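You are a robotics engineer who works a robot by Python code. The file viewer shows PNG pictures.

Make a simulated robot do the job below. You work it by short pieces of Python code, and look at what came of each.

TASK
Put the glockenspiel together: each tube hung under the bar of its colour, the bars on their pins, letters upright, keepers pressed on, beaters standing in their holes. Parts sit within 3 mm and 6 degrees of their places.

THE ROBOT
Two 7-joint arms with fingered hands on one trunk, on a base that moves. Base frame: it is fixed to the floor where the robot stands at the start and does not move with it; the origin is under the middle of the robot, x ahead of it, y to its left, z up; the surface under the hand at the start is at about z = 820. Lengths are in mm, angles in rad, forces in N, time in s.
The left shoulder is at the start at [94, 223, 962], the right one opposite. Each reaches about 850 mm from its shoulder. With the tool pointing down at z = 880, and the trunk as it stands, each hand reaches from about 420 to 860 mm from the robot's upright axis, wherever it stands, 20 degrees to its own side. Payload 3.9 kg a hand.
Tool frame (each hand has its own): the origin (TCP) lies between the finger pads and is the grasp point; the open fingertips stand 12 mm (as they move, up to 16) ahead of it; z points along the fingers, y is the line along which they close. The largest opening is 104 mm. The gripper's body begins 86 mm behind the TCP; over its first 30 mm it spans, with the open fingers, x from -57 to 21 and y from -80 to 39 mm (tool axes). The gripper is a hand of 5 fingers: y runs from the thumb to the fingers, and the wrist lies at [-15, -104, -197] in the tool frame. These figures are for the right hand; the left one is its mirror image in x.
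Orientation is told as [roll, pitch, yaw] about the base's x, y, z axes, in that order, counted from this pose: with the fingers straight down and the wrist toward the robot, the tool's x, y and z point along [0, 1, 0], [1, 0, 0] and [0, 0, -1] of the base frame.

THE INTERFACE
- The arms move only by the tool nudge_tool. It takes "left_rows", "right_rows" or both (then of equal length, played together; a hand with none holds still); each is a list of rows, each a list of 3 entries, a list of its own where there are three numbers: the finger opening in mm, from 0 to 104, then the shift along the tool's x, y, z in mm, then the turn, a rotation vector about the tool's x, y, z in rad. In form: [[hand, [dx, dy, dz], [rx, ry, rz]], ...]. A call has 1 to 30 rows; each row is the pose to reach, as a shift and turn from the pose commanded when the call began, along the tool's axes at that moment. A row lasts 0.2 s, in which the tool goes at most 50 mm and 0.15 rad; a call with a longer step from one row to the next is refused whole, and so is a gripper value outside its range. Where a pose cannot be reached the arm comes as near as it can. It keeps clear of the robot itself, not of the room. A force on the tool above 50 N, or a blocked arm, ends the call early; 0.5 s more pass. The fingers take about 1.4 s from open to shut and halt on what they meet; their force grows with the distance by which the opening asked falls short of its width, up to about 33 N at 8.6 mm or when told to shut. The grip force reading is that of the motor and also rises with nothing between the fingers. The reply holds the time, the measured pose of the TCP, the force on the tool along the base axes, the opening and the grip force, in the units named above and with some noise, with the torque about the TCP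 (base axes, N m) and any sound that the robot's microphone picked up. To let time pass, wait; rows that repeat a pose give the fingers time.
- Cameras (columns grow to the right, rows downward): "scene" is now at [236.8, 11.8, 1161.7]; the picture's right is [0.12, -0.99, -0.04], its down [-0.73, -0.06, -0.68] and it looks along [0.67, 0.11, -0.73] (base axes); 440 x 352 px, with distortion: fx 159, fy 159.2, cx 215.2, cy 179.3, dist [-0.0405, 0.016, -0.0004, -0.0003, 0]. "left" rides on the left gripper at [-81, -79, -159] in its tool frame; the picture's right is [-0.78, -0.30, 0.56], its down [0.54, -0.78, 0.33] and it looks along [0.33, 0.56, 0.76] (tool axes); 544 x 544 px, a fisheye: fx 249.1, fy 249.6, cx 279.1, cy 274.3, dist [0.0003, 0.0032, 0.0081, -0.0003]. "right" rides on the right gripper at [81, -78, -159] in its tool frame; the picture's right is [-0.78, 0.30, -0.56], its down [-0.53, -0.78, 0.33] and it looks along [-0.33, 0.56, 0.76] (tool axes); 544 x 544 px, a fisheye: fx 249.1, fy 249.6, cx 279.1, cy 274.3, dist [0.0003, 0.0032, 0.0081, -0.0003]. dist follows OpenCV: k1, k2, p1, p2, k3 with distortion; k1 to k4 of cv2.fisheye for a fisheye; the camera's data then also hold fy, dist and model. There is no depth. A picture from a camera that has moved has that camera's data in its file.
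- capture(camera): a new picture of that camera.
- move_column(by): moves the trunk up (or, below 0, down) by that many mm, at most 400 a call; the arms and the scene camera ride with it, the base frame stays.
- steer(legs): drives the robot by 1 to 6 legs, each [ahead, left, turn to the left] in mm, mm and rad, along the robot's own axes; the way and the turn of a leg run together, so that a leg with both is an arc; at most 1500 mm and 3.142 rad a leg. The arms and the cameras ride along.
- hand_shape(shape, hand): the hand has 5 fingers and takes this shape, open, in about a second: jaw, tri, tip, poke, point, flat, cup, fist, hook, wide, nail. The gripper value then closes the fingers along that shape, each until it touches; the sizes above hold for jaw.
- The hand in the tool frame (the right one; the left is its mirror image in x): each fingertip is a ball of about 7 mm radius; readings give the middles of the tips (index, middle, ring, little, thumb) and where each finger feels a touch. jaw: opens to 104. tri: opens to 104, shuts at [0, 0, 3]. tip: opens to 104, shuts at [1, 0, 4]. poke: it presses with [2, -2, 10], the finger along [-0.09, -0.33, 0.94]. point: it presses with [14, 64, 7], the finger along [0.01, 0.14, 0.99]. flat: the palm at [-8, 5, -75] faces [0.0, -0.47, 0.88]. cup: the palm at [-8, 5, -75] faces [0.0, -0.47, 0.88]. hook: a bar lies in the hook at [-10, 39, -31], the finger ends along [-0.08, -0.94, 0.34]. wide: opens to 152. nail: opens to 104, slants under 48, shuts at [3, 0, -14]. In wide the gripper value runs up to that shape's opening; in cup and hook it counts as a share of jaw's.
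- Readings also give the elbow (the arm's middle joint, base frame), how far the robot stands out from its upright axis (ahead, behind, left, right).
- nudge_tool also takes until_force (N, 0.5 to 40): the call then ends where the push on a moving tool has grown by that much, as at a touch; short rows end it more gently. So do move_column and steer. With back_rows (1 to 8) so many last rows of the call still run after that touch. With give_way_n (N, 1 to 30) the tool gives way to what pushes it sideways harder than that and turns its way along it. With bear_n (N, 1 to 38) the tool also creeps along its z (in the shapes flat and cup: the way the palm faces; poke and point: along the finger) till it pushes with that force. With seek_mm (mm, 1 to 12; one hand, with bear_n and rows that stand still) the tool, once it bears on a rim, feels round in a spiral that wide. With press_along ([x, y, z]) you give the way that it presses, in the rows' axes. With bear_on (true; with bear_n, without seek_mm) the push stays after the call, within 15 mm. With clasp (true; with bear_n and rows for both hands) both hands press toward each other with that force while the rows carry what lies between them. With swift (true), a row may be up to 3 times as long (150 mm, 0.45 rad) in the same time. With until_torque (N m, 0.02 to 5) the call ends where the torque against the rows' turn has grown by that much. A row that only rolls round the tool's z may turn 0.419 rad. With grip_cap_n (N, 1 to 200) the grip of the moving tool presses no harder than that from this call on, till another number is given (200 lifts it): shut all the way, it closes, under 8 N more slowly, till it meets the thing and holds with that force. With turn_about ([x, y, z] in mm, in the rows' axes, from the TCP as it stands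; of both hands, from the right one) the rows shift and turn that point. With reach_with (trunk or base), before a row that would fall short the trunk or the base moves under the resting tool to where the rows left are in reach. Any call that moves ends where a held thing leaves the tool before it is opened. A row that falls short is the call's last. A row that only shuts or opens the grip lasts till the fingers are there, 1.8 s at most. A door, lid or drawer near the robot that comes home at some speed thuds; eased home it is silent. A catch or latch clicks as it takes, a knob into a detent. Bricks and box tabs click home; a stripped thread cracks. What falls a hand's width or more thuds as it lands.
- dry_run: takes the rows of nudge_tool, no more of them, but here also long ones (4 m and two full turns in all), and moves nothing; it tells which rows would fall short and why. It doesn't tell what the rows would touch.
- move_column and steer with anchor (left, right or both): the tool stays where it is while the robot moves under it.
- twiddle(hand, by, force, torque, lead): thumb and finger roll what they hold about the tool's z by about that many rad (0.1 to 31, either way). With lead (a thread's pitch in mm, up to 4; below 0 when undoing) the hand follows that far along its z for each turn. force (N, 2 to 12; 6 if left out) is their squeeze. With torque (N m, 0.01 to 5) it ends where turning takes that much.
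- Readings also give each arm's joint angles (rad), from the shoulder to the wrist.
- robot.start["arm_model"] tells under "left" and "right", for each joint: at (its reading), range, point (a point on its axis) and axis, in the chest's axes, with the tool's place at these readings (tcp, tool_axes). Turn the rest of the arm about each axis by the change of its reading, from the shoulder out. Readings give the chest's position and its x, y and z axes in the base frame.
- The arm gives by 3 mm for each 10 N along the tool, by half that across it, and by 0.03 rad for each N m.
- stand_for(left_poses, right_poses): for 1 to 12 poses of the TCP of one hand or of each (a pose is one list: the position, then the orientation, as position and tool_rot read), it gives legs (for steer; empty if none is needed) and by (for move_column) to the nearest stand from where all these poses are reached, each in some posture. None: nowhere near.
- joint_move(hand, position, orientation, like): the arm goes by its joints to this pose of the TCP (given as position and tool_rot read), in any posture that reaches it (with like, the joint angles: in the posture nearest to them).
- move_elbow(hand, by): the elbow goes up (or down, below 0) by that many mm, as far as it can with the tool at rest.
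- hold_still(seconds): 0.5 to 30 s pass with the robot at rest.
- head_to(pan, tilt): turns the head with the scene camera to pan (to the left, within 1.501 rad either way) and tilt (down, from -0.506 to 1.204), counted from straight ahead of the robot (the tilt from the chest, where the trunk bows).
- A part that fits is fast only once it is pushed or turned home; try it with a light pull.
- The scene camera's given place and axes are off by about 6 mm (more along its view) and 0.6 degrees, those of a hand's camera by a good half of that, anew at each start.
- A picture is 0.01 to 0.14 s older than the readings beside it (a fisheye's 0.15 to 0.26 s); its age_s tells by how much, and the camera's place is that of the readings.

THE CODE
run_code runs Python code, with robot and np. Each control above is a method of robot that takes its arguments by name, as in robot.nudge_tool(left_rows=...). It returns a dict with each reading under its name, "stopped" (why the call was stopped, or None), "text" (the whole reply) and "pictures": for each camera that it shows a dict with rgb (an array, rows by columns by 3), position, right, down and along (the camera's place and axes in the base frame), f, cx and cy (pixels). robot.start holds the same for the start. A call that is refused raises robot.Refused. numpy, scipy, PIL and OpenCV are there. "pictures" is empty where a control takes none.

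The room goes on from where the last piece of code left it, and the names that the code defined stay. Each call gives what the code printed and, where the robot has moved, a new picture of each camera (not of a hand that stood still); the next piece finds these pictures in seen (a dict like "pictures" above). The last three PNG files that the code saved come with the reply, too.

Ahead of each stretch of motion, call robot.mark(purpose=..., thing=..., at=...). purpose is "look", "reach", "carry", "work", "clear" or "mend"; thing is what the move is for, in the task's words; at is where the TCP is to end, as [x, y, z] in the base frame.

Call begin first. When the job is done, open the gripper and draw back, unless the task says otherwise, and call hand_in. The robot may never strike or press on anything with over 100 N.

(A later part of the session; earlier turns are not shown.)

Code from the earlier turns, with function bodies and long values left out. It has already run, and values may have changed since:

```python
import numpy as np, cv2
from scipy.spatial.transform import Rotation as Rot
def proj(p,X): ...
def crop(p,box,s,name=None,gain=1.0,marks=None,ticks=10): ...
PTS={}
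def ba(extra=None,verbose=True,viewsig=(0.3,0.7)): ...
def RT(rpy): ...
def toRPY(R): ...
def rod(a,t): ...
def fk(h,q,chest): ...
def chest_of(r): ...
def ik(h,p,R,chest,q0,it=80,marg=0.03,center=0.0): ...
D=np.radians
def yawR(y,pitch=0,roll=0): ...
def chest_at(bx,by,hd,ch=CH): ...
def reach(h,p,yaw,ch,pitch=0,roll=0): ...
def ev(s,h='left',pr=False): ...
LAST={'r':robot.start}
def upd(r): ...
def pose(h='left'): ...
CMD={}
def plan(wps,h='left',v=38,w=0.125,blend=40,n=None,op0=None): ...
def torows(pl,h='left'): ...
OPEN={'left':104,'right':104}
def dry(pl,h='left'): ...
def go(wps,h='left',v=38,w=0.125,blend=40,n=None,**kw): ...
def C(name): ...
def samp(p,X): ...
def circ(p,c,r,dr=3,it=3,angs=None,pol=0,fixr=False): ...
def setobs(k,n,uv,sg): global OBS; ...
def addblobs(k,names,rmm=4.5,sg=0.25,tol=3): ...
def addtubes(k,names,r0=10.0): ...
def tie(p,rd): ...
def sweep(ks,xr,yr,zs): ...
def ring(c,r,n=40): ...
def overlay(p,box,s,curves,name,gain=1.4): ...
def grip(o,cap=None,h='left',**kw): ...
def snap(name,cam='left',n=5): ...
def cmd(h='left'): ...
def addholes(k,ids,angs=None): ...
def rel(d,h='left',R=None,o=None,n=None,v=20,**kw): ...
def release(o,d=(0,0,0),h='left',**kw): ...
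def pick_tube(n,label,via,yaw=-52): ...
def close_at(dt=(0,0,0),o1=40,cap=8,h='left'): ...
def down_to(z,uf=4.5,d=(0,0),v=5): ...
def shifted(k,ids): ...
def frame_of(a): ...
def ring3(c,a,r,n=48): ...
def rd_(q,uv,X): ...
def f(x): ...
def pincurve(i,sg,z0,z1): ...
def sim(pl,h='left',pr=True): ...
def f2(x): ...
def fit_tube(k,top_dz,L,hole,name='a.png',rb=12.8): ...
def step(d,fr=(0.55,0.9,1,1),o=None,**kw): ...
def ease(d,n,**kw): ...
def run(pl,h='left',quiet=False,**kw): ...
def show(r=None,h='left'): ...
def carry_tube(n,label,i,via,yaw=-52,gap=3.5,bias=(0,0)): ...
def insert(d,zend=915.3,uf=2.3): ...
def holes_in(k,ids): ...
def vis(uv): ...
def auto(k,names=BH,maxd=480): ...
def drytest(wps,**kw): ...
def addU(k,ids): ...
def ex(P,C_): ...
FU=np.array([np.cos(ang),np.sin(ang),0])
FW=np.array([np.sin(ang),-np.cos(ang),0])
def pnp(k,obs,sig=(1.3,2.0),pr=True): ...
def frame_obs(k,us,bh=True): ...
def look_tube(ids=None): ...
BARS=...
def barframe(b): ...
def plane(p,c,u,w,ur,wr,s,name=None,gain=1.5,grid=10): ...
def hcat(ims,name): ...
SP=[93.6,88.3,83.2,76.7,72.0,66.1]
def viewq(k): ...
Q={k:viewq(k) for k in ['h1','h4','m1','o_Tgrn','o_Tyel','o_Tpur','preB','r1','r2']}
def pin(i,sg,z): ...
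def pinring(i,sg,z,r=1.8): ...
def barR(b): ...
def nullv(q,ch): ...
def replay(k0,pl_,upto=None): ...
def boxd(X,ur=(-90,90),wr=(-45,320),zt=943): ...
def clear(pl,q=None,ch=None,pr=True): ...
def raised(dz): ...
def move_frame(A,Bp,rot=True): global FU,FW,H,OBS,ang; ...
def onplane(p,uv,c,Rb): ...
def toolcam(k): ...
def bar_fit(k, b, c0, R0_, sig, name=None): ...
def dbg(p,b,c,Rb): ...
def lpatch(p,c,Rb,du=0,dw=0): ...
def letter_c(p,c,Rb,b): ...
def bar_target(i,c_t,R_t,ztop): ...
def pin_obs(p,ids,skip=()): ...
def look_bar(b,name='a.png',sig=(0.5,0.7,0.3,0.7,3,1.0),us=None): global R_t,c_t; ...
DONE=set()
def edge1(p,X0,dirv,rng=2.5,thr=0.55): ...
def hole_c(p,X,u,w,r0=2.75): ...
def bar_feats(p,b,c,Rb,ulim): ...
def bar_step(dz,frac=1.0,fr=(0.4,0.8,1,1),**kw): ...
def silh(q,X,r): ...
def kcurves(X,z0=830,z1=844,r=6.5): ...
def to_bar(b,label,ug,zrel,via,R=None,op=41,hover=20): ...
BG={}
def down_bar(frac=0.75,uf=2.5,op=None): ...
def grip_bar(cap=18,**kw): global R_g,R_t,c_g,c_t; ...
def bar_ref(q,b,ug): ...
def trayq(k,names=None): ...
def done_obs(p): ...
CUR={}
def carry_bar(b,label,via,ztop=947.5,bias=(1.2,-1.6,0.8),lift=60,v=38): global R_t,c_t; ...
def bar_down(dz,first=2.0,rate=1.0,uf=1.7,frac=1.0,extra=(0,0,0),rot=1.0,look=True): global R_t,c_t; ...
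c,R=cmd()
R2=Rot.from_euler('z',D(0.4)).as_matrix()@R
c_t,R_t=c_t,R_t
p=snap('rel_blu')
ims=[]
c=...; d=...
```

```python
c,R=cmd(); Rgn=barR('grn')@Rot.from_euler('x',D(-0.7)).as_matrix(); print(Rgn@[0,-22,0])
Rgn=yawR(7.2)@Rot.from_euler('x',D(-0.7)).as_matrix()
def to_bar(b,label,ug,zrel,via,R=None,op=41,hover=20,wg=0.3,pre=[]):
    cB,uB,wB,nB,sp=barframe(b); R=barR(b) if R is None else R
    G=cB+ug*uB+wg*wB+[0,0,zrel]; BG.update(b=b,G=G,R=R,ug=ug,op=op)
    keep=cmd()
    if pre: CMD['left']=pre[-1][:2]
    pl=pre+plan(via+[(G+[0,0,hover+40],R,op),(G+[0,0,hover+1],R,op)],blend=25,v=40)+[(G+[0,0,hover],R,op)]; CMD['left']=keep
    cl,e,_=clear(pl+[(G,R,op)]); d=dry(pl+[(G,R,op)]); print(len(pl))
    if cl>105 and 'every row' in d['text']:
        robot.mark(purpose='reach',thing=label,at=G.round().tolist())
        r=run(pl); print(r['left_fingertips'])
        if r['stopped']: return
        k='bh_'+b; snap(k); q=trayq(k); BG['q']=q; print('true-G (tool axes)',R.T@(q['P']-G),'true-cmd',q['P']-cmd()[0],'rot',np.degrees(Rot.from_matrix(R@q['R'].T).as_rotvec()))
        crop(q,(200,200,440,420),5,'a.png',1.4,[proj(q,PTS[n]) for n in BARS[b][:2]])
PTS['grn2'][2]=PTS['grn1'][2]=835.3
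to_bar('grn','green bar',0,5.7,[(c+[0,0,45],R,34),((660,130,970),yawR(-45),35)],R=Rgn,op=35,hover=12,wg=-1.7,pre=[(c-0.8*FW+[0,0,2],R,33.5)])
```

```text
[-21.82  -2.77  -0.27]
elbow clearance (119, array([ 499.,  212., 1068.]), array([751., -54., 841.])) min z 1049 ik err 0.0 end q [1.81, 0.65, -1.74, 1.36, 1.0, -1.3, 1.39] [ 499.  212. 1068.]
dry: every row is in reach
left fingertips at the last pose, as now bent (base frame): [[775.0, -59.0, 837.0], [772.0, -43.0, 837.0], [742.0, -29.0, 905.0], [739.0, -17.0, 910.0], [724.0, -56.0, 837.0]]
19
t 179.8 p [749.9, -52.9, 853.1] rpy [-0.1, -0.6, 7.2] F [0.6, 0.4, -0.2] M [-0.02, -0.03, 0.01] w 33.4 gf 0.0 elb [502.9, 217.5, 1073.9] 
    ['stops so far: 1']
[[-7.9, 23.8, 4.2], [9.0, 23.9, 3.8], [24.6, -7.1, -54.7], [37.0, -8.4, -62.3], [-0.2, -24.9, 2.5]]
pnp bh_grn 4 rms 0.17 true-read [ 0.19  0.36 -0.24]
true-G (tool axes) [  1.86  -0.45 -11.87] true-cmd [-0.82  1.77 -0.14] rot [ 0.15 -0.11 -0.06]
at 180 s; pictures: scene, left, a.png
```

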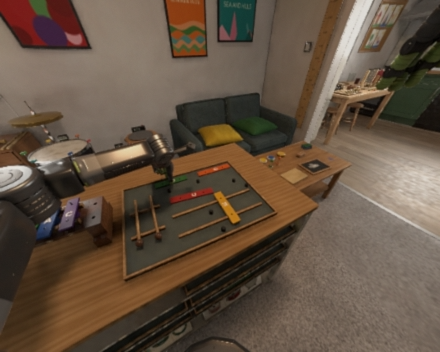

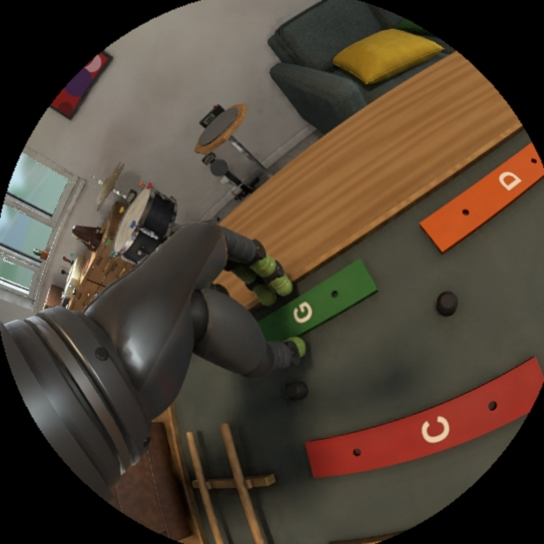

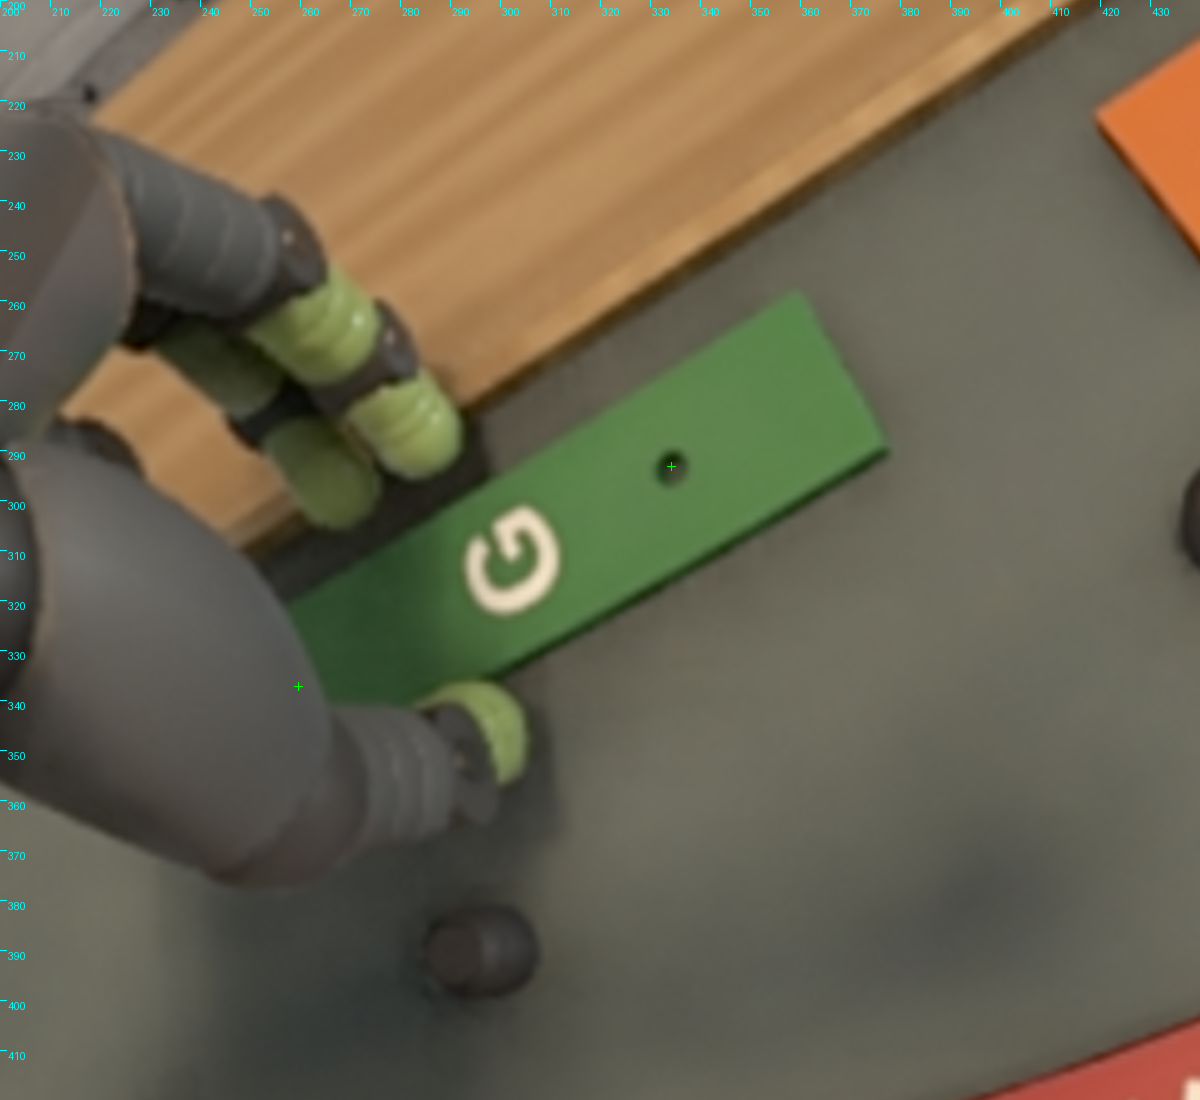

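```python
import inspect
print(BG)
print(pose(), cmd())
```

```text
{'b': 'grn', 'G': array([750.91, -54.3 , 841.  ]), 'R': array([[-0.13,  0.99,  0.01],
       [ 0.99,  0.13,  0.  ],
       [ 0.  ,  0.01, -1.  ]]), 'ug': 0, 'op': 35, 'q': {'position': array([ 680.61, -139.64, 1006.88]), 'right': array([-0.19, -0.81, -0.56]), 'down': array([-0.84,  0.43, -0.34]), 'along': array([ 0.51,  0.4 , -0.76]), 'f': 249.1, 'cx': 279.1, 'cy': 274.3, 'fy': 249.6, 'dist': array([ 0.  ,  0.  ,  0.01, -0.  ]), 'model': 'fisheye', 'age_s': 0.231, 'rgb': array([[[0.2, 0. , 0. ],
        [0.4, 0. , 0. ],
        [0.4, 0.2, 0.4],
        ...,
        [0.2, 0.6, 0.4],
        [0.2, 0.6, 0.4],
        [0. , 0.2, 0.4]],

       [[0.6, 0.8, 0.8],
        [0.6, 0.4, 0.6],
        [0.2, 0.2, 0.4],
        ...,
        [0.4, 0.4, 0.4],
        [0.6, 0.8, 0.8],
        [0.2, 0.4, 0.4]],

       [[0. , 0.2, 0.2],
        [0.2, 0. , 0.2],
        [0.4, 0.2, 0.6],
        ...,
        [0.4, 1. , 0.6],
        [0.6, 1. , 0.2],
        [0.2, 0.4, 0.2]],

       ...,

       [[0.6, 0.6, 0.4],
        [1. , 1. , 0.8],
        [0.4, 0.6, 0.6],
        ...,
        [0.2, 0. , 0. ],
        [0.6, 0.2, 0.2],
        [0.8, 0.2, 0.4]],

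       [[0.8, 0.6, 0.2],
        [0.6, 0.4, 0.2],
        [0.2, 0.6, 0.2],
        ...,
        [0.2, 0.2, 0.2],
        [1. , 0.8, 0.8],
        [0.6, 0.2, 0. ]],

       [[0.2, 0. , 0. ],
        [0.2, 0.4, 0. ],
        [0.2, 0.4, 0.6],
        ...,
        [0. , 0.2, 0. ],
        [0.4, 0.6, 0.4],
        [0. , 0.4, 0.2]]], shape=(544, 544, 3), dtype=float32), 'read': {'stopped': None, 'text': "clock: 179.8\nleft_position: [749.9, -52.9, 853.1]\nleft_tool_rot: [-0.002, -0.01, 0.126]\nleft_force: [0.6, 0.4, -0.2]\nleft_moment: [-0.02, -0.03, 0.01]\nleft_grip_width: 33.4\nleft_grip_force: 0.0\nleft_shape: tri\nleft_fingertips: [[-7.9, 23.8, 4.2], [9.0, 23.9, 3.8], [24.6, -7.1, -54.7], [37.0, -8.4, -62.3], [-0.2, -24.9, 2.5]]\nleft_joint angles: [1.819, 0.67, -1.709, 1.396, 1.004, -1.332, 1.382]\nleft_elbow: [502.9, 217.5, 1073.9]\nright_position: [298.0, -364.0, 1241.2]\nright_tool_rot: [0.0, 0.003, -0.433]\nright_force: [0.0, -0.4, 0.4]\nright_moment: [0.0, -0.01, -0.01]\nright_grip_width: 103.7\nright_grip_force: 0.1\nright_shape: jaw\nright_fingertips: [[6.2, 58.2, 3.2], [-10.9, 59.5, 4.3], [-27.9, 58.9, -0.2], [-42.8, 56.6, -18.5], [-0.1, -59.4, 2.1]]\nright_joint angles: [2.527, 0.754, -1.21, 1.691, -1.395, 2.012, -2.145]\nright_elbow: [59.0, -509.4, 1236.0]\nleft joints allow a turn about the tool's z of: [1.92, -1.222]\ntrunk travel left (down, up): [-176.0, 215.0]\nrobot x, y, heading: [29.9, -19.8, -0.434]\nstands out: [718.0, 423.0, 483.0, 510.0]\nchest position: [49.7, -27.5, 1058.4]\nchest axes: [[0.8943, -0.4153, -0.1664], [0.4212, 0.907, 0.0], [0.151, -0.0701, 0.9861]]\nhead pan, tilt: [0.129, 0.524]\nstops so far: 1", 'clock': 179.8, 'left_position': [749.9, -52.9, 853.1], 'left_tool_rot': [-0.002, -0.01, 0.126], 'left_force': [0.6, 0.4, -0.2], 'left_moment':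 [-0.02, -0.03, 0.01], 'left_grip_width': 33.4, 'left_grip_force': 0.0, 'left_shape': 'tri', 'left_fingertips': [[-7.9, 23.8, 4.2], [9.0, 23.9, 3.8], [24.6, -7.1, -54.7], [37.0, -8.4, -62.3], [-0.2, -24.9, 2.5]], 'left_joint angles': [1.819, 0.67, -1.709, 1.396, 1.004, -1.332, 1.382], 'left_elbow': [502.9, 217.5, 1073.9], 'right_position': [298.0, -364.0, 1241.2], 'right_tool_rot': [0.0, 0.003, -0.433], 'right_force': [0.0, -0.4, 0.4], 'right_moment': [0.0, -0.01, -0.01], 'right_grip_width': 103.7, 'right_grip_force': 0.1, 'right_shape': 'jaw', 'right_fingertips': [[6.2, 58.2, 3.2], [-10.9, 59.5, 4.3], [-27.9, 58.9, -0.2], [-42.8, 56.6, -18.5], [-0.1, -59.4, 2.1]], 'right_joint angles': [2.527, 0.754, -1.21, 1.691, -1.395, 2.012, -2.145], 'right_elbow': [59.0, -509.4, 1236.0], "left joints allow a turn about the tool's z of": [1.92, -1.222], 'trunk travel left (down, up)': [-176.0, 215.0], 'robot x, y, heading': [29.9, -19.8, -0.434], 'stands out': [718.0, 423.0, 483.0, 510.0], 'chest position': [49.7, -27.5, 1058.4], 'chest axes': [[0.8943, -0.4153, -0.1664], [0.4212, 0.907, 0.0], [0.151, -0.0701, 0.9861]], 'head pan, tilt': [0.129, 0.524], 'stops so far': 1, 'pictures': {}}, 'given': (array([ 680.7, -143.6, 1010.5]), array([[-0.19, -0.81, -0.56],
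       [-0.83,  0.43, -0.34],
       [ 0.52,  0.4 , -0.76]])), 'P': array([750.09, -52.54, 852.86]), 'R': array([[-0.13,  0.99,  0.01],
       [ 0.99,  0.13, -0.  ],
       [-0.  ,  0.01, -1.  ]])}}
(array([749.9, -52.9, 853.1]), array([[-0.13,  0.99,  0.01],
       [ 0.99,  0.13, -0.  ],
       [-0.  ,  0.01, -1.  ]])) (array([750.91, -54.3 , 853.  ]), array([[-0.13,  0.99,  0.01],
       [ 0.99,  0.13,  0.  ],
       [ 0.  ,  0.01, -1.  ]]))
at 180 s; pictures: none, as the robot has not moved
```

```python
q=BG['q']
crop(q,(150,150,480,480),3,'a.png',1.4,[proj(q,PTS[n]) for n in BARS['grn'][:2]]);
```

```text
at 180 s; pictures: a.png
```

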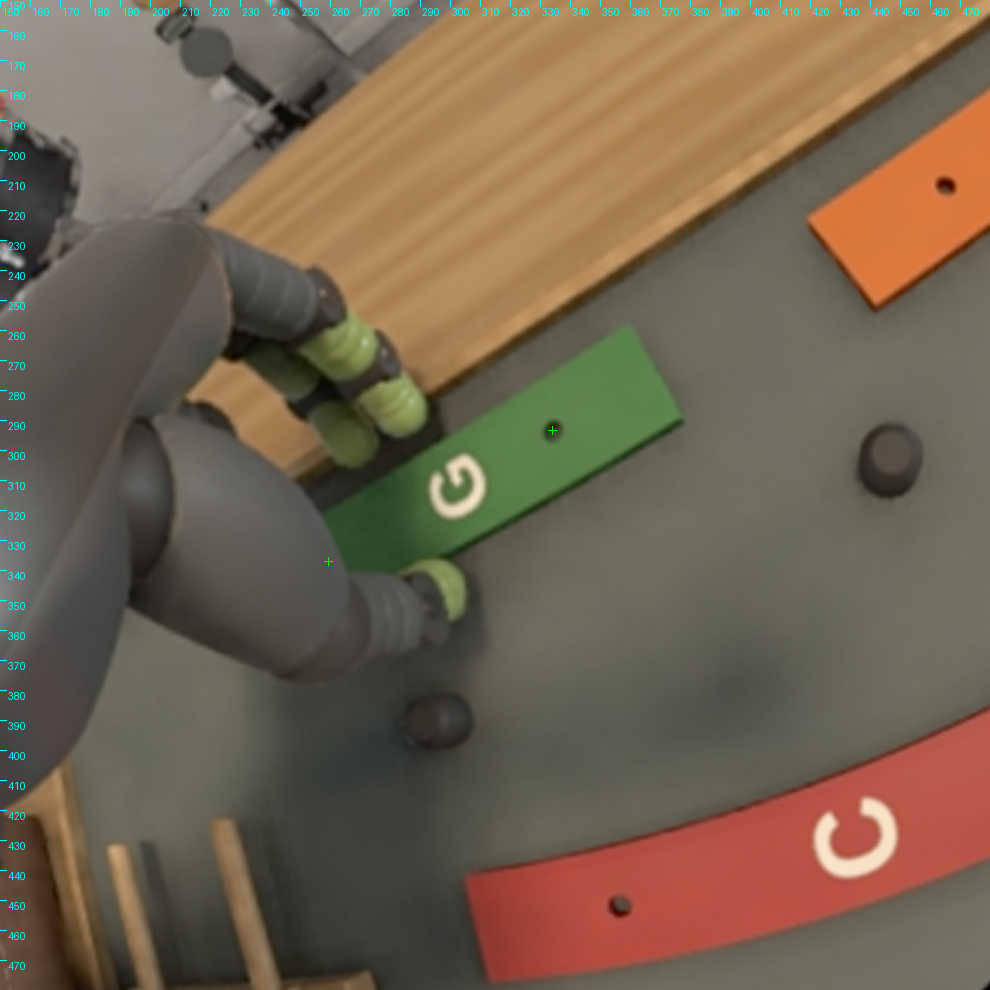

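```python
cB,uB,wB,nB,sp=barframe('grn')
print(wB, BG['R'][:,1])
BG['G']=BG['G']+0.5*BG['R'][:,1]+[0,0,-0.6]
robot.mark(purpose='reach',thing='green bar',at=BG['G'].round().tolist())
q=down_bar(frac=1.0,uf=3.5,op=35)
print(LAST['r']['left_fingertips'], LAST['r']['text'][-400:])
crop(q,(200,220,400,400),5,'a.png',1.4,[proj(q,PTS[n]) for n in BARS['grn'][:2]]);
```

```text
[ 0.99  0.13 -0.  ] [0.99 0.13 0.01]
t 181.4 p [751.3, -55.1, 842.0] rpy [-0.1, -0.7, 7.2] F [-0.6, 1.1, 1.4] M [-0.03, -0.04, -0.02] w 33.4 gf 0.1 elb [500.3, 212.9, 1066.4] 
    ['left_touch: [-, [8.7, 31.9, 6.3], -, -, -]', 'stops so far: 1']
pnp bd_grn 4 rms 0.23 true-read [0.08 1.87 0.5 ]
true-G [ 1.    0.12 -2.09]
hole shift [ 0.14 -0.09  0.  ] 2.7329390936540467
{'hole': [0.0, -0.1], 'let': [0.0, 0.0]} [np.float64(-15.2), np.float64(-15.3), np.float64(-15.1), np.float64(-15.2), np.float64(-14.8), np.float64(-14.8), np.float64(-14.9), np.float64(-14.9), np.float64(-15.0), np.float64(-14.6), np.float64(-14.8), np.float64(-15.0), np.float64(-14.6), np.float64(-14.9)]
{-1: np.float64(-14.899999999965456), 1: np.float64(14.800000000015121)} [np.float64(-69.0), np.float64(-67.9), np.float64(-69.1), np.float64(-69.1), np.float64(-69.2), np.float64(-67.9)]
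[[-7.9, 23.8, 4.2], [8.5, 23.6, 2.4], [24.6, -7.1, -54.7], [37.0, -8.4, -62.3], [-0.2, -24.9, 2.5]] _elbow: [59.0, -509.4, 1236.0]
left joints allow a turn about the tool's z of: [1.92, -1.222]
trunk travel left (down, up): [-176.0, 215.0]
robot x, y, heading: [29.9, -19.8, -0.434]
stands out: [719.0, 423.0, 481.0, 510.0]
chest position: [49.3, -27.5, 1058.5]
chest axes: [[0.8944, -0.4154, -0.166], [0.4212, 0.907, 0.0001], [0.1505, -0.0701, 0.9861]]
head pan, tilt: [0.129, 0.524]
stops so far: 1
at 181 s; pictures: scene, left, a.png
```

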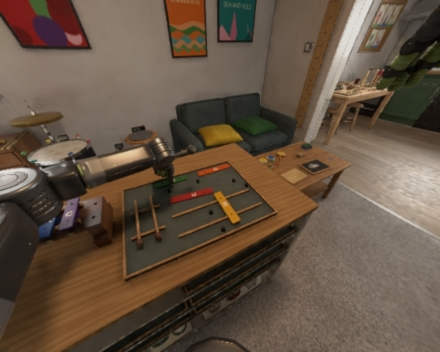

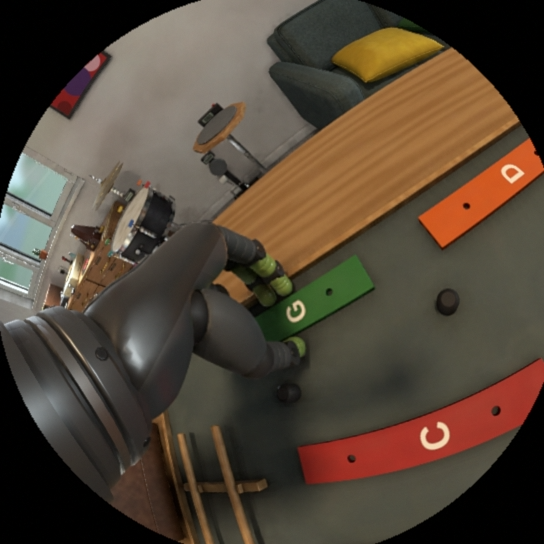

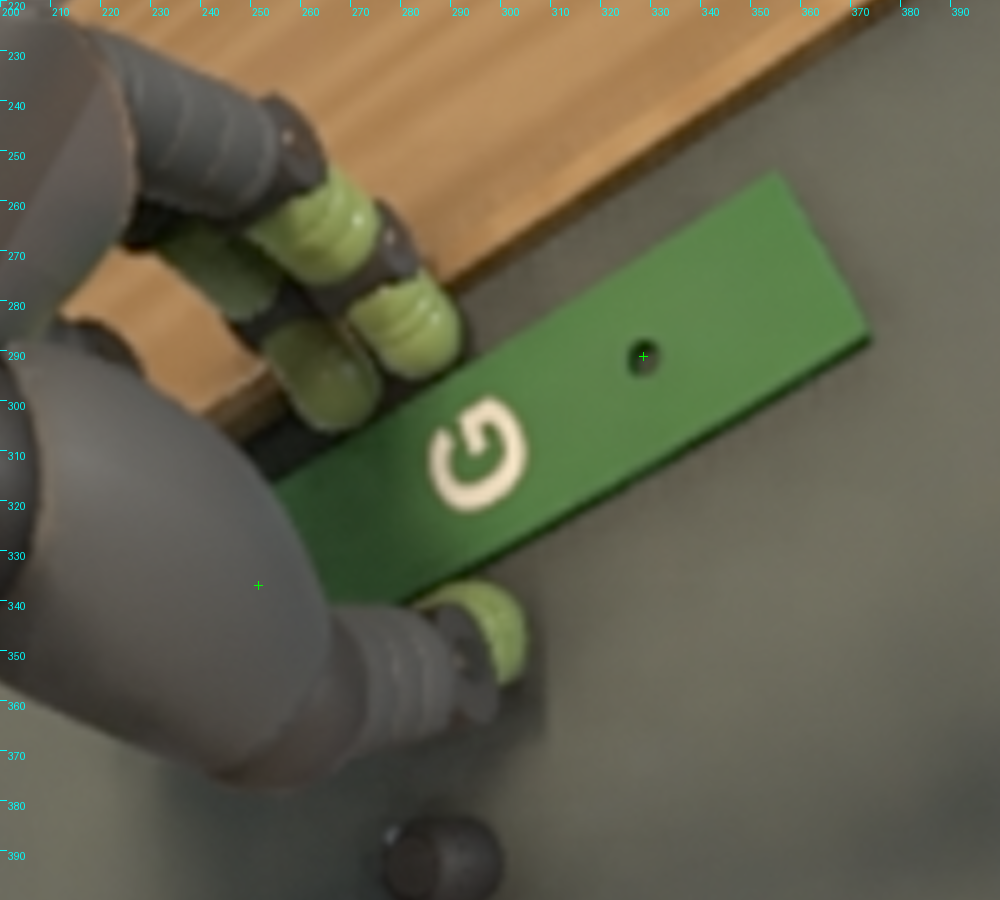

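```python
R=cmd()[1]
r=step(R@[-0.3,-1.3,2.2],fr=(0.5,0.85,1,1),until_force=5)
print(r['left_fingertips'])
snap('bd2_grn'); q=trayq('bd2_grn'); print('true-G',q['R'].T@(q['P']-BG['G']))
crop(q,(200,220,400,400),5,'a.png',1.4,[proj(q,PTS[n]) for n in BARS['grn'][:2]]);
```

```text
t 182.7 p [750.3, -54.2, 840.3] rpy [-0.1, -1.0, 7.3] F [-1.1, 0.2, 5.3] M [0.05, -0.13, 0.0] w 33.4 gf 0.0 elb [501.5, 211.9, 1064.2] 
    ['left_touch: [-, [9.0, 33.9, 5.4], -, -, [-3.7, -28.9, 12.0]]', 'stops so far: 1']
[[-7.9, 23.8, 4.2], [9.5, 23.6, 3.7], [24.6, -7.1, -54.7], [37.0, -8.4, -62.3], [-0.2, -24.9, 2.5]]
pnp bd2_grn 4 rms 0.21 true-read [-0.6   0.43  1.03]
true-G [ 0.68 -1.62 -0.95]
at 183 s; pictures: scene, a.png
```

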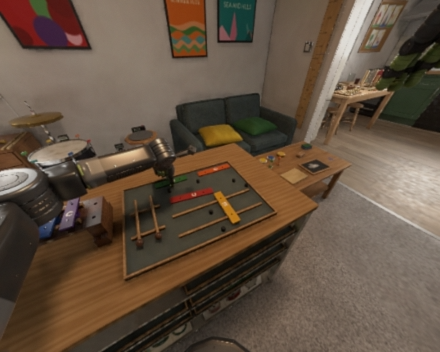

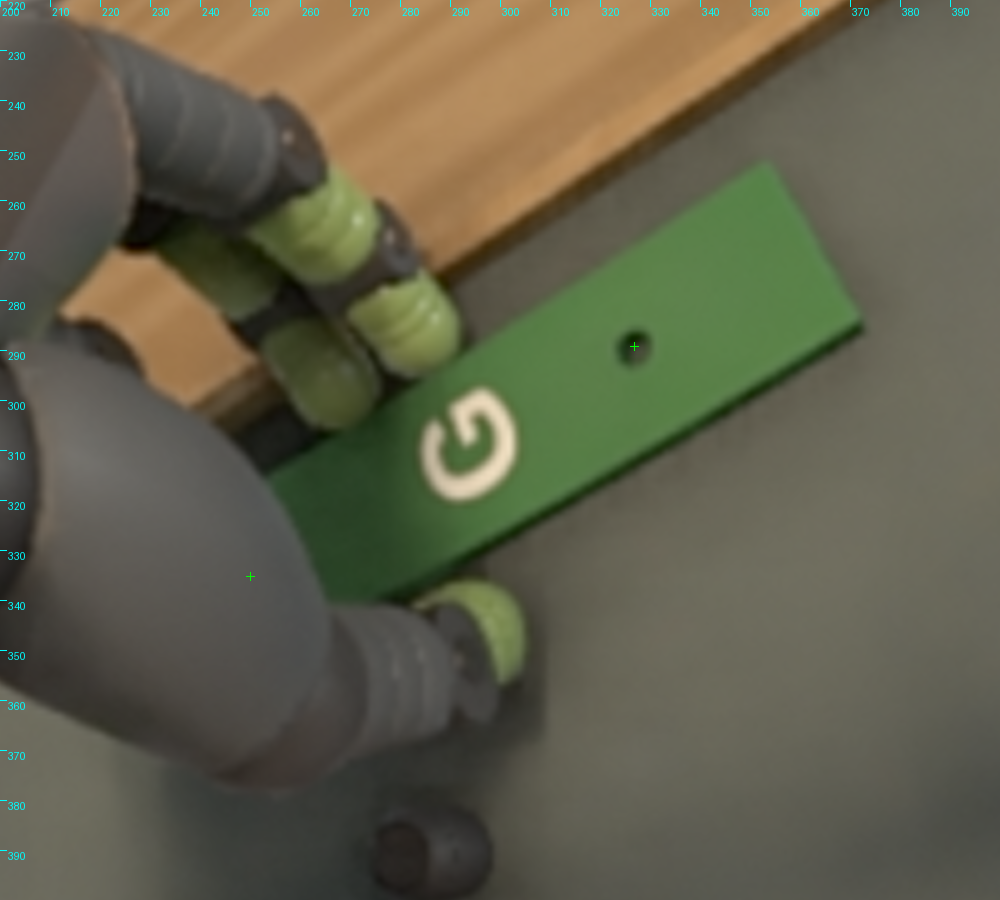

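```python
grip_bar(cap=13)
print(LAST['r']['left_fingertips'])
```

```text
t 183.4 p [749.5, -55.3, 840.3] rpy [-0.1, -0.3, 7.1] F [-1.3, 1.4, 6.0] M [-0.02, 0.13, -0.03] w 17.9 gf 4.8 elb [501.5, 211.9, 1064.2] 
    ['left_mean force: [-1.55, -0.27, 6.53]', 'left_touch: [[-7.9, 11.9, 7.1], [9.0, 12.7, 7.3], -, -, [-2.2, -23.3, 11.6]]', 'stops so far: 1']
pnp bg_grn 3 rms 0.20 true-read [-0.58  0.79  1.17]
bar bg_grn change [ -0.57  -5.53   0.06  14.87  -0.06 -10.97] cost 78.5 c [ 0.01 -2.73  7.1 ] rot [ 15.26   0.03 -10.99]
[[-9.1, 17.5, 5.1], [8.9, 17.5, 5.0], [24.6, -7.1, -54.7], [37.0, -8.4, -62.3], [1.0, -23.7, 4.1]]
at 183 s; pictures: scene, left, b.png
```

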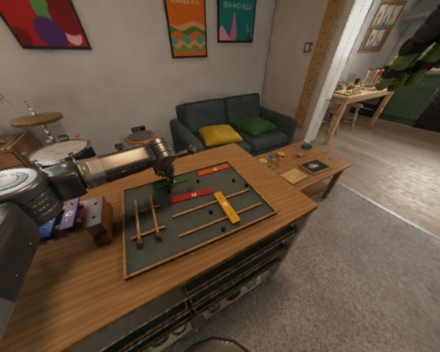

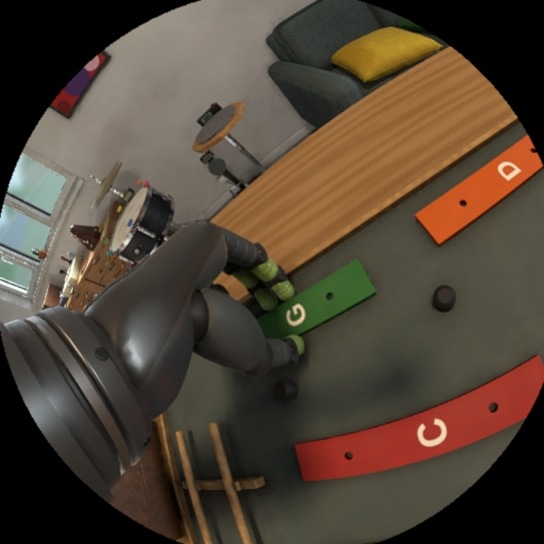

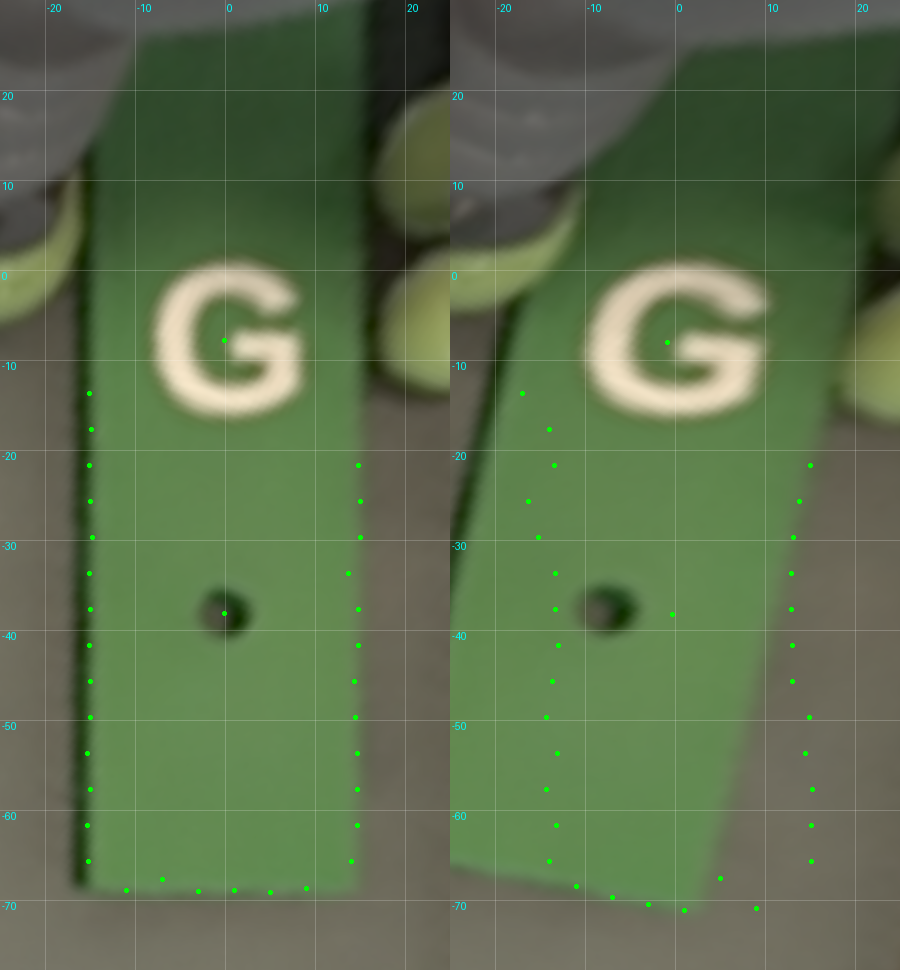

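```python
k='bg_grn'; q=trayq(k); b='grn'
c0=q['R'].T@(barframe(b)[0]-q['P']); R0_=q['R'].T@barR(b); print(c0)
c_g,R_g=bar_fit(k,b,c0+[0,-5.5,0],R0_,[1.5,2,0.3,0.5,0.3,2]); c_t,R_t=c_g,R_g
hcat([dbg(BG['q'],b,barframe(b)[0],barR(b)),dbg(toolcam(k),b,c_g,R_g)],'b.png')
crop(q,(200,220,400,400),5,'a.png',1.4);
```

```text
pnp bg_grn 3 rms 0.20 true-read [-0.58  0.79  1.17]
[-0.03  3.66  6.19]
bar bg_grn change [-0.02 -0.04  0.16 -0.02 -0.    1.34] cost 4.8 c [-0.01 -1.87  6.35] rot [0.37 0.12 1.3 ]
at 183 s; pictures: b.png, a.png
```

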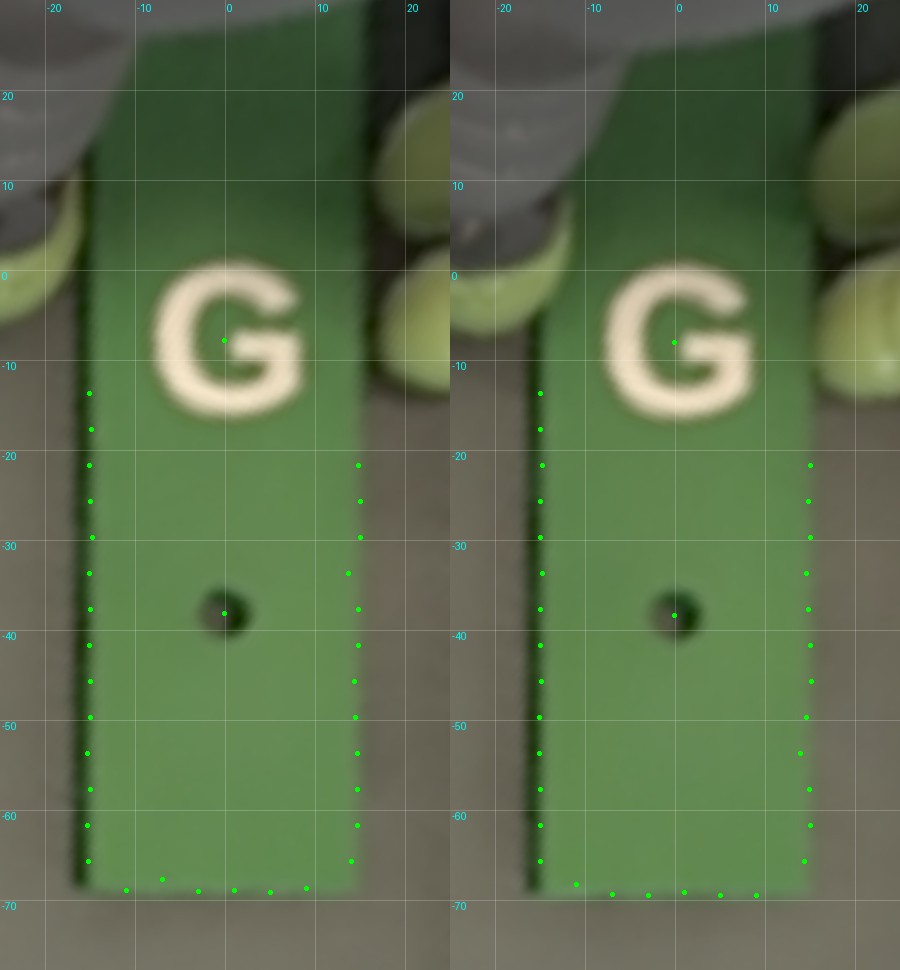

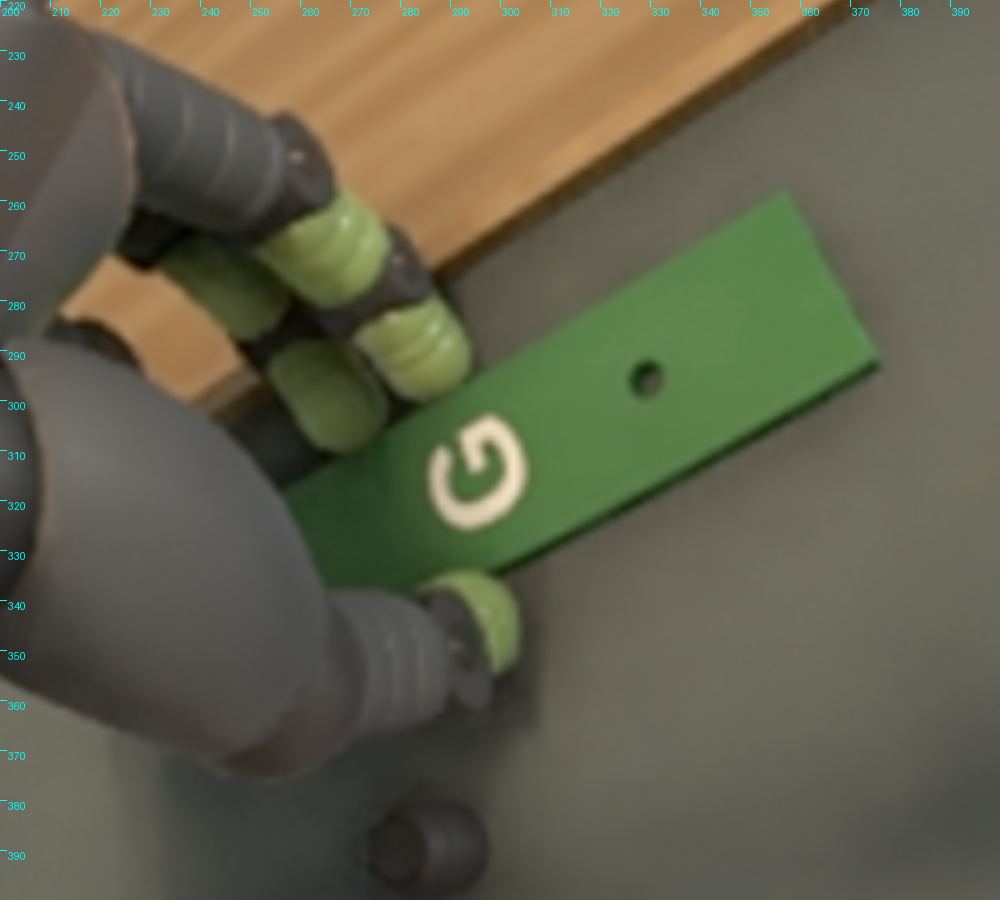

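```python
i=3; robot.mark(purpose='carry',thing='green bar',at=bar_target(i,c_t,R_t,926)[0].round().tolist())
c,R=cmd(); r=run([(c+[0,0,z],R,0) for z in (1.5,3.5,7,11,12)])
print(r['left_fingertips'])
k='bl_grn'; snap(k); c_t,R_t=bar_fit(k,'grn',c_g,R_g,[1,2,1.5,3,3,2])
hcat([dbg(toolcam('bg_grn'),'grn',c_g,R_g),dbg(toolcam(k),'grn',c_t,R_t)],'b.png')
crop(C(k),(200,220,400,400),5,'a.png',1.4);
```

```text
t 184.9 p [748.9, -54.8, 850.8] rpy [-0.1, -0.6, 7.2] F [0.4, -0.7, 0.1] M [-0.01, 0.0, 0.0] w 15.9 gf 11.5 elb [498.6, 214.9, 1069.3] 
    ['stops so far: 1']
[[-7.8, 10.0, 1.8], [9.1, 13.1, 1.2], [25.0, -5.5, -61.8], [36.1, -5.0, -67.9], [-0.3, -7.3, 1.1]]
bar bl_grn change [-0.48  0.14  4.38 -1.07  0.53  1.89] cost 6.1 c [-0.41 -1.68 10.76] rot [-0.7   0.66  3.18]
at 185 s; pictures: scene, left, b.png, a.png
```

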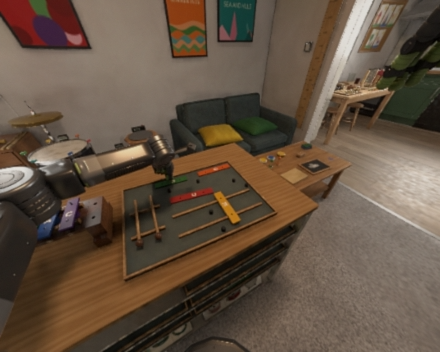

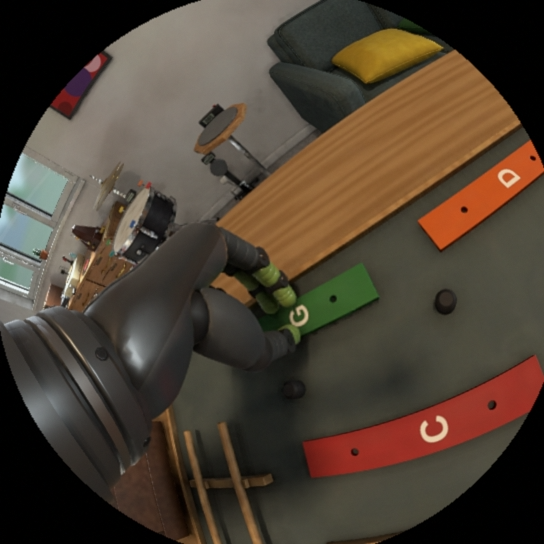

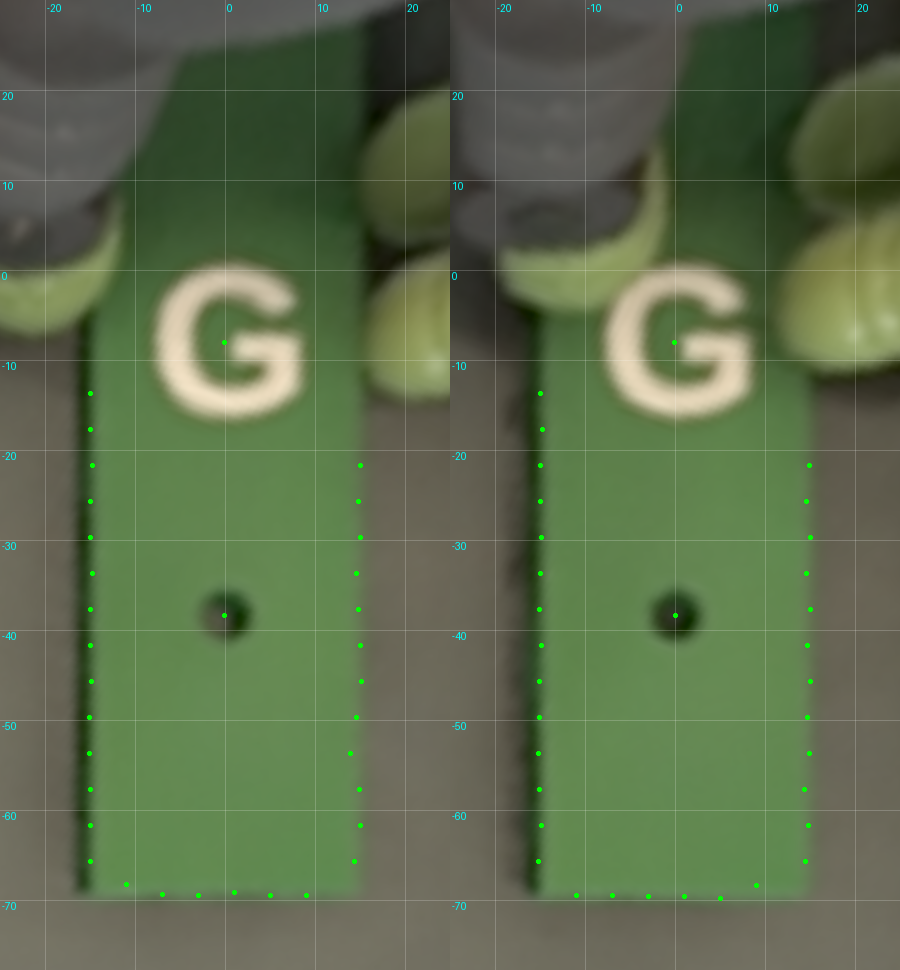

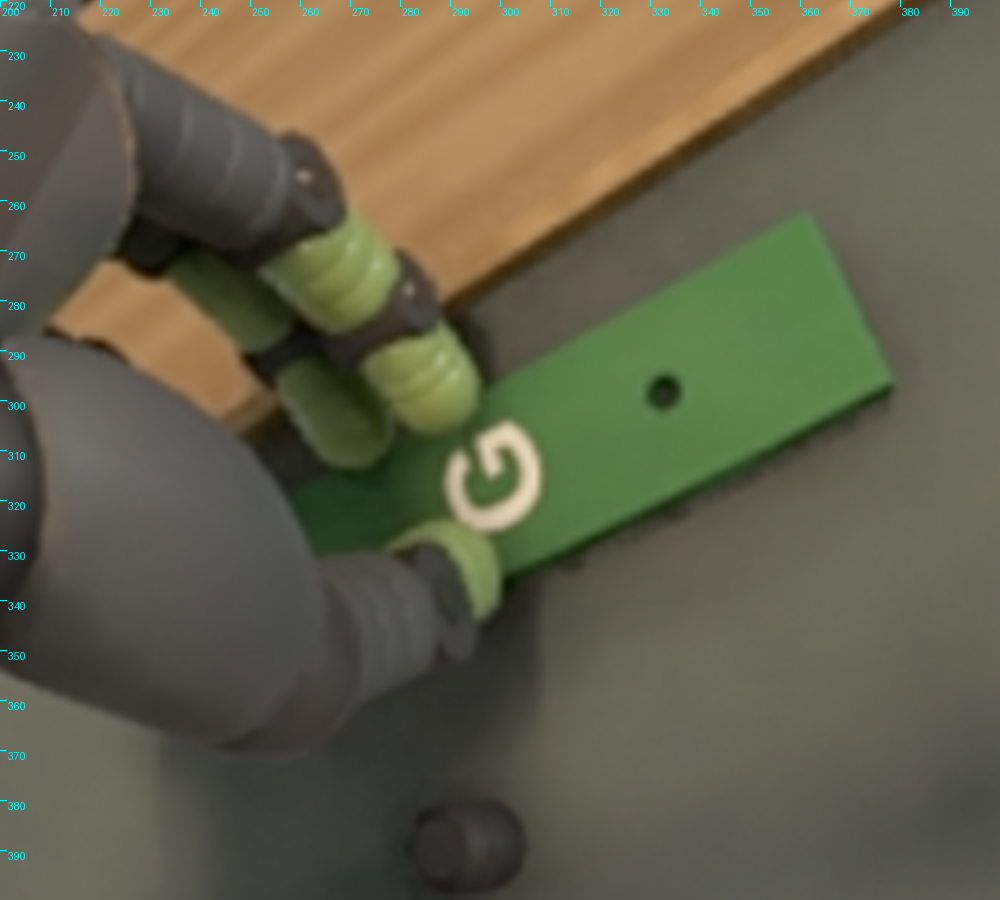

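```python
r=upd(robot.capture(camera='left')); print(r['text'][:700])
k='bl2_grn'; snap(k); q=trayq(k)
c_,R_=bar_fit(k,'grn',c_t+[0,0,6],R_g,[2,3,2,1,1,4])
print(q['P']+q['R']@c_, np.degrees(Rot.from_matrix(q['R']@R_@barR('grn').T).as_rotvec()))
hcat([dbg(toolcam(k),'grn',c_,R_)],'b.png')
crop(C(k),(200,220,400,400),5,'a.png',1.4);
```

```text
taken
pnp bl2_grn 3 rms 0.15 true-read [0.55 1.69 0.28]
bar bl2_grn change [ 0.19  2.95  0.1  -0.11  0.25  1.65] cost 2.3 c [-0.12  1.29 16.86] rot [0.25 0.38 2.94]
[750.92 -53.06 834.23] [ 0.37 -0.31 -2.94]
at 186 s; pictures: b.png, a.png
```

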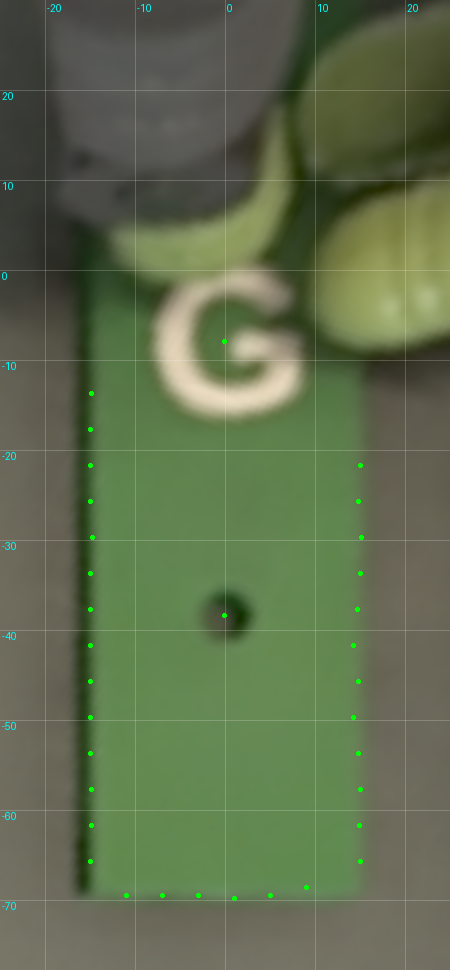

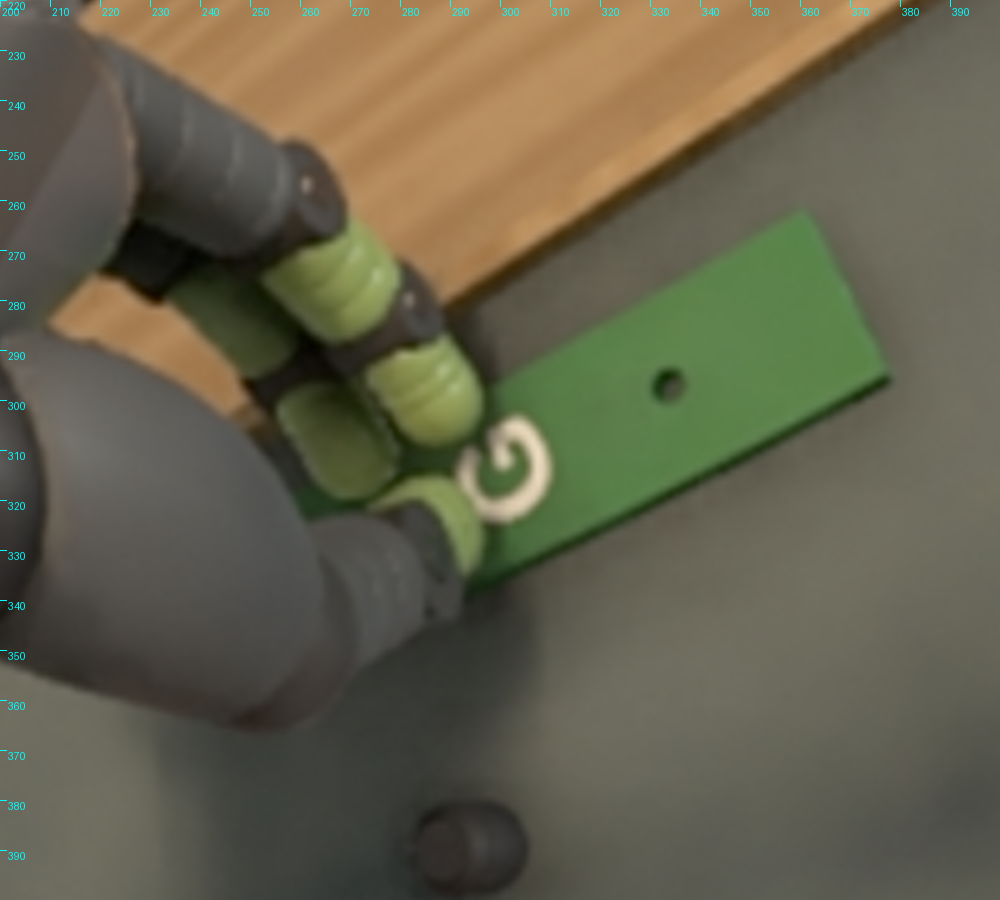

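```python
k='bl2_grn'; q=trayq(k)
# refit with the bar lying on the felt
cw=q['P']+q['R']@c_; cw[2]=835.3; cw-=1.0*BG['R'][:,1]
Rw=Rot.from_euler('z',D(-2.6)).as_matrix()@barR('grn')
c2,R2=bar_fit(k,'grn',q['R'].T@(cw-q['P']),q['R'].T@Rw,[2,3,0.15,0.1,0.1,3])
cw=q['P']+q['R']@c2; Rw=q['R']@R2; print(cw,np.degrees(np.arctan2(Rw[1,0],Rw[0,0])))
u=Rw[:,0]*[1,1,0]; u/=np.linalg.norm(u); cw[2]=835.3
PTS[BARS['grn'][0]]=cw+u*SP[3]/2; PTS[BARS['grn'][1]]=cw-u*SP[3]/2
Rn=barR('grn'); print(np.degrees(np.arctan2(Rn[1,1],Rn[0,1])))
robot.mark(purpose='mend',thing='green bar',at=[round(cw[0]),round(cw[1]),862])
r=go([(cw*[1,1,0]+[0,0,864]-2*Rn[:,1],Rn,20)],n=2,grip_cap_n=200)
r=upd(robot.hand_shape(shape='nail',hand='left')); OPEN['left']=104; show(r); print(r['left_fingertips'])
r=grip(38); print(r['left_fingertips'])
snap('n1'); crop(C('n1'),(200,220,400,400),5,'a.png',1.4);
```

```text
pnp bl2_grn 3 rms 0.15 true-read [0.55 1.69 0.28]
bar bl2_grn change [-0.33  0.55  0.05  0.    0.    0.48] cost 3.0 c [-0.45  0.84 15.85] rot [0.61 0.06 3.08]
[750.51 -53.44 835.24] 94.1478791338819
4.147879133881953
t 186.6 p [746.9, -52.6, 862.4] rpy [0.2, -0.1, 4.5] F [-0.3, 0.9, 1.4] M [-0.02, 0.01, -0.01] w 19.8 gf 0.1 elb [500.1, 224.4, 1078.9] 
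    ['stops so far: 1']
t 187.4 p [746.5, -53.0, 862.7] rpy [0.2, -0.1, 4.5] F [0.3, -0.4, -0.3] M [-0.02, 0.02, -0.04] w 100.3 gf 0.1 elb [500.1, 224.4, 1078.9] 
    ['stops so far: 1']
[[-1.2, 55.4, 3.2], [8.9, -4.5, -44.4], [25.6, -7.0, -54.0], [35.5, -7.6, -61.7], [-0.1, -59.0, 2.2]]
t 189.6 p [746.6, -53.0, 862.7] rpy [0.2, -0.1, 4.5] F [0.8, 0.3, 0.1] M [0.02, -0.01, -0.01] w 37.8 gf 0.0 elb [500.1, 224.4, 1078.9] 
    ['left_mean force: [0.19, 0.1, 0.03]', 'stops so far: 1']
[[-1.6, 25.6, -13.8], [9.2, -3.6, -48.5], [24.8, -7.2, -56.3], [35.5, -7.6, -61.7], [-1.1, -26.5, -15.1]]
at 190 s; pictures: scene, left, a.png
```

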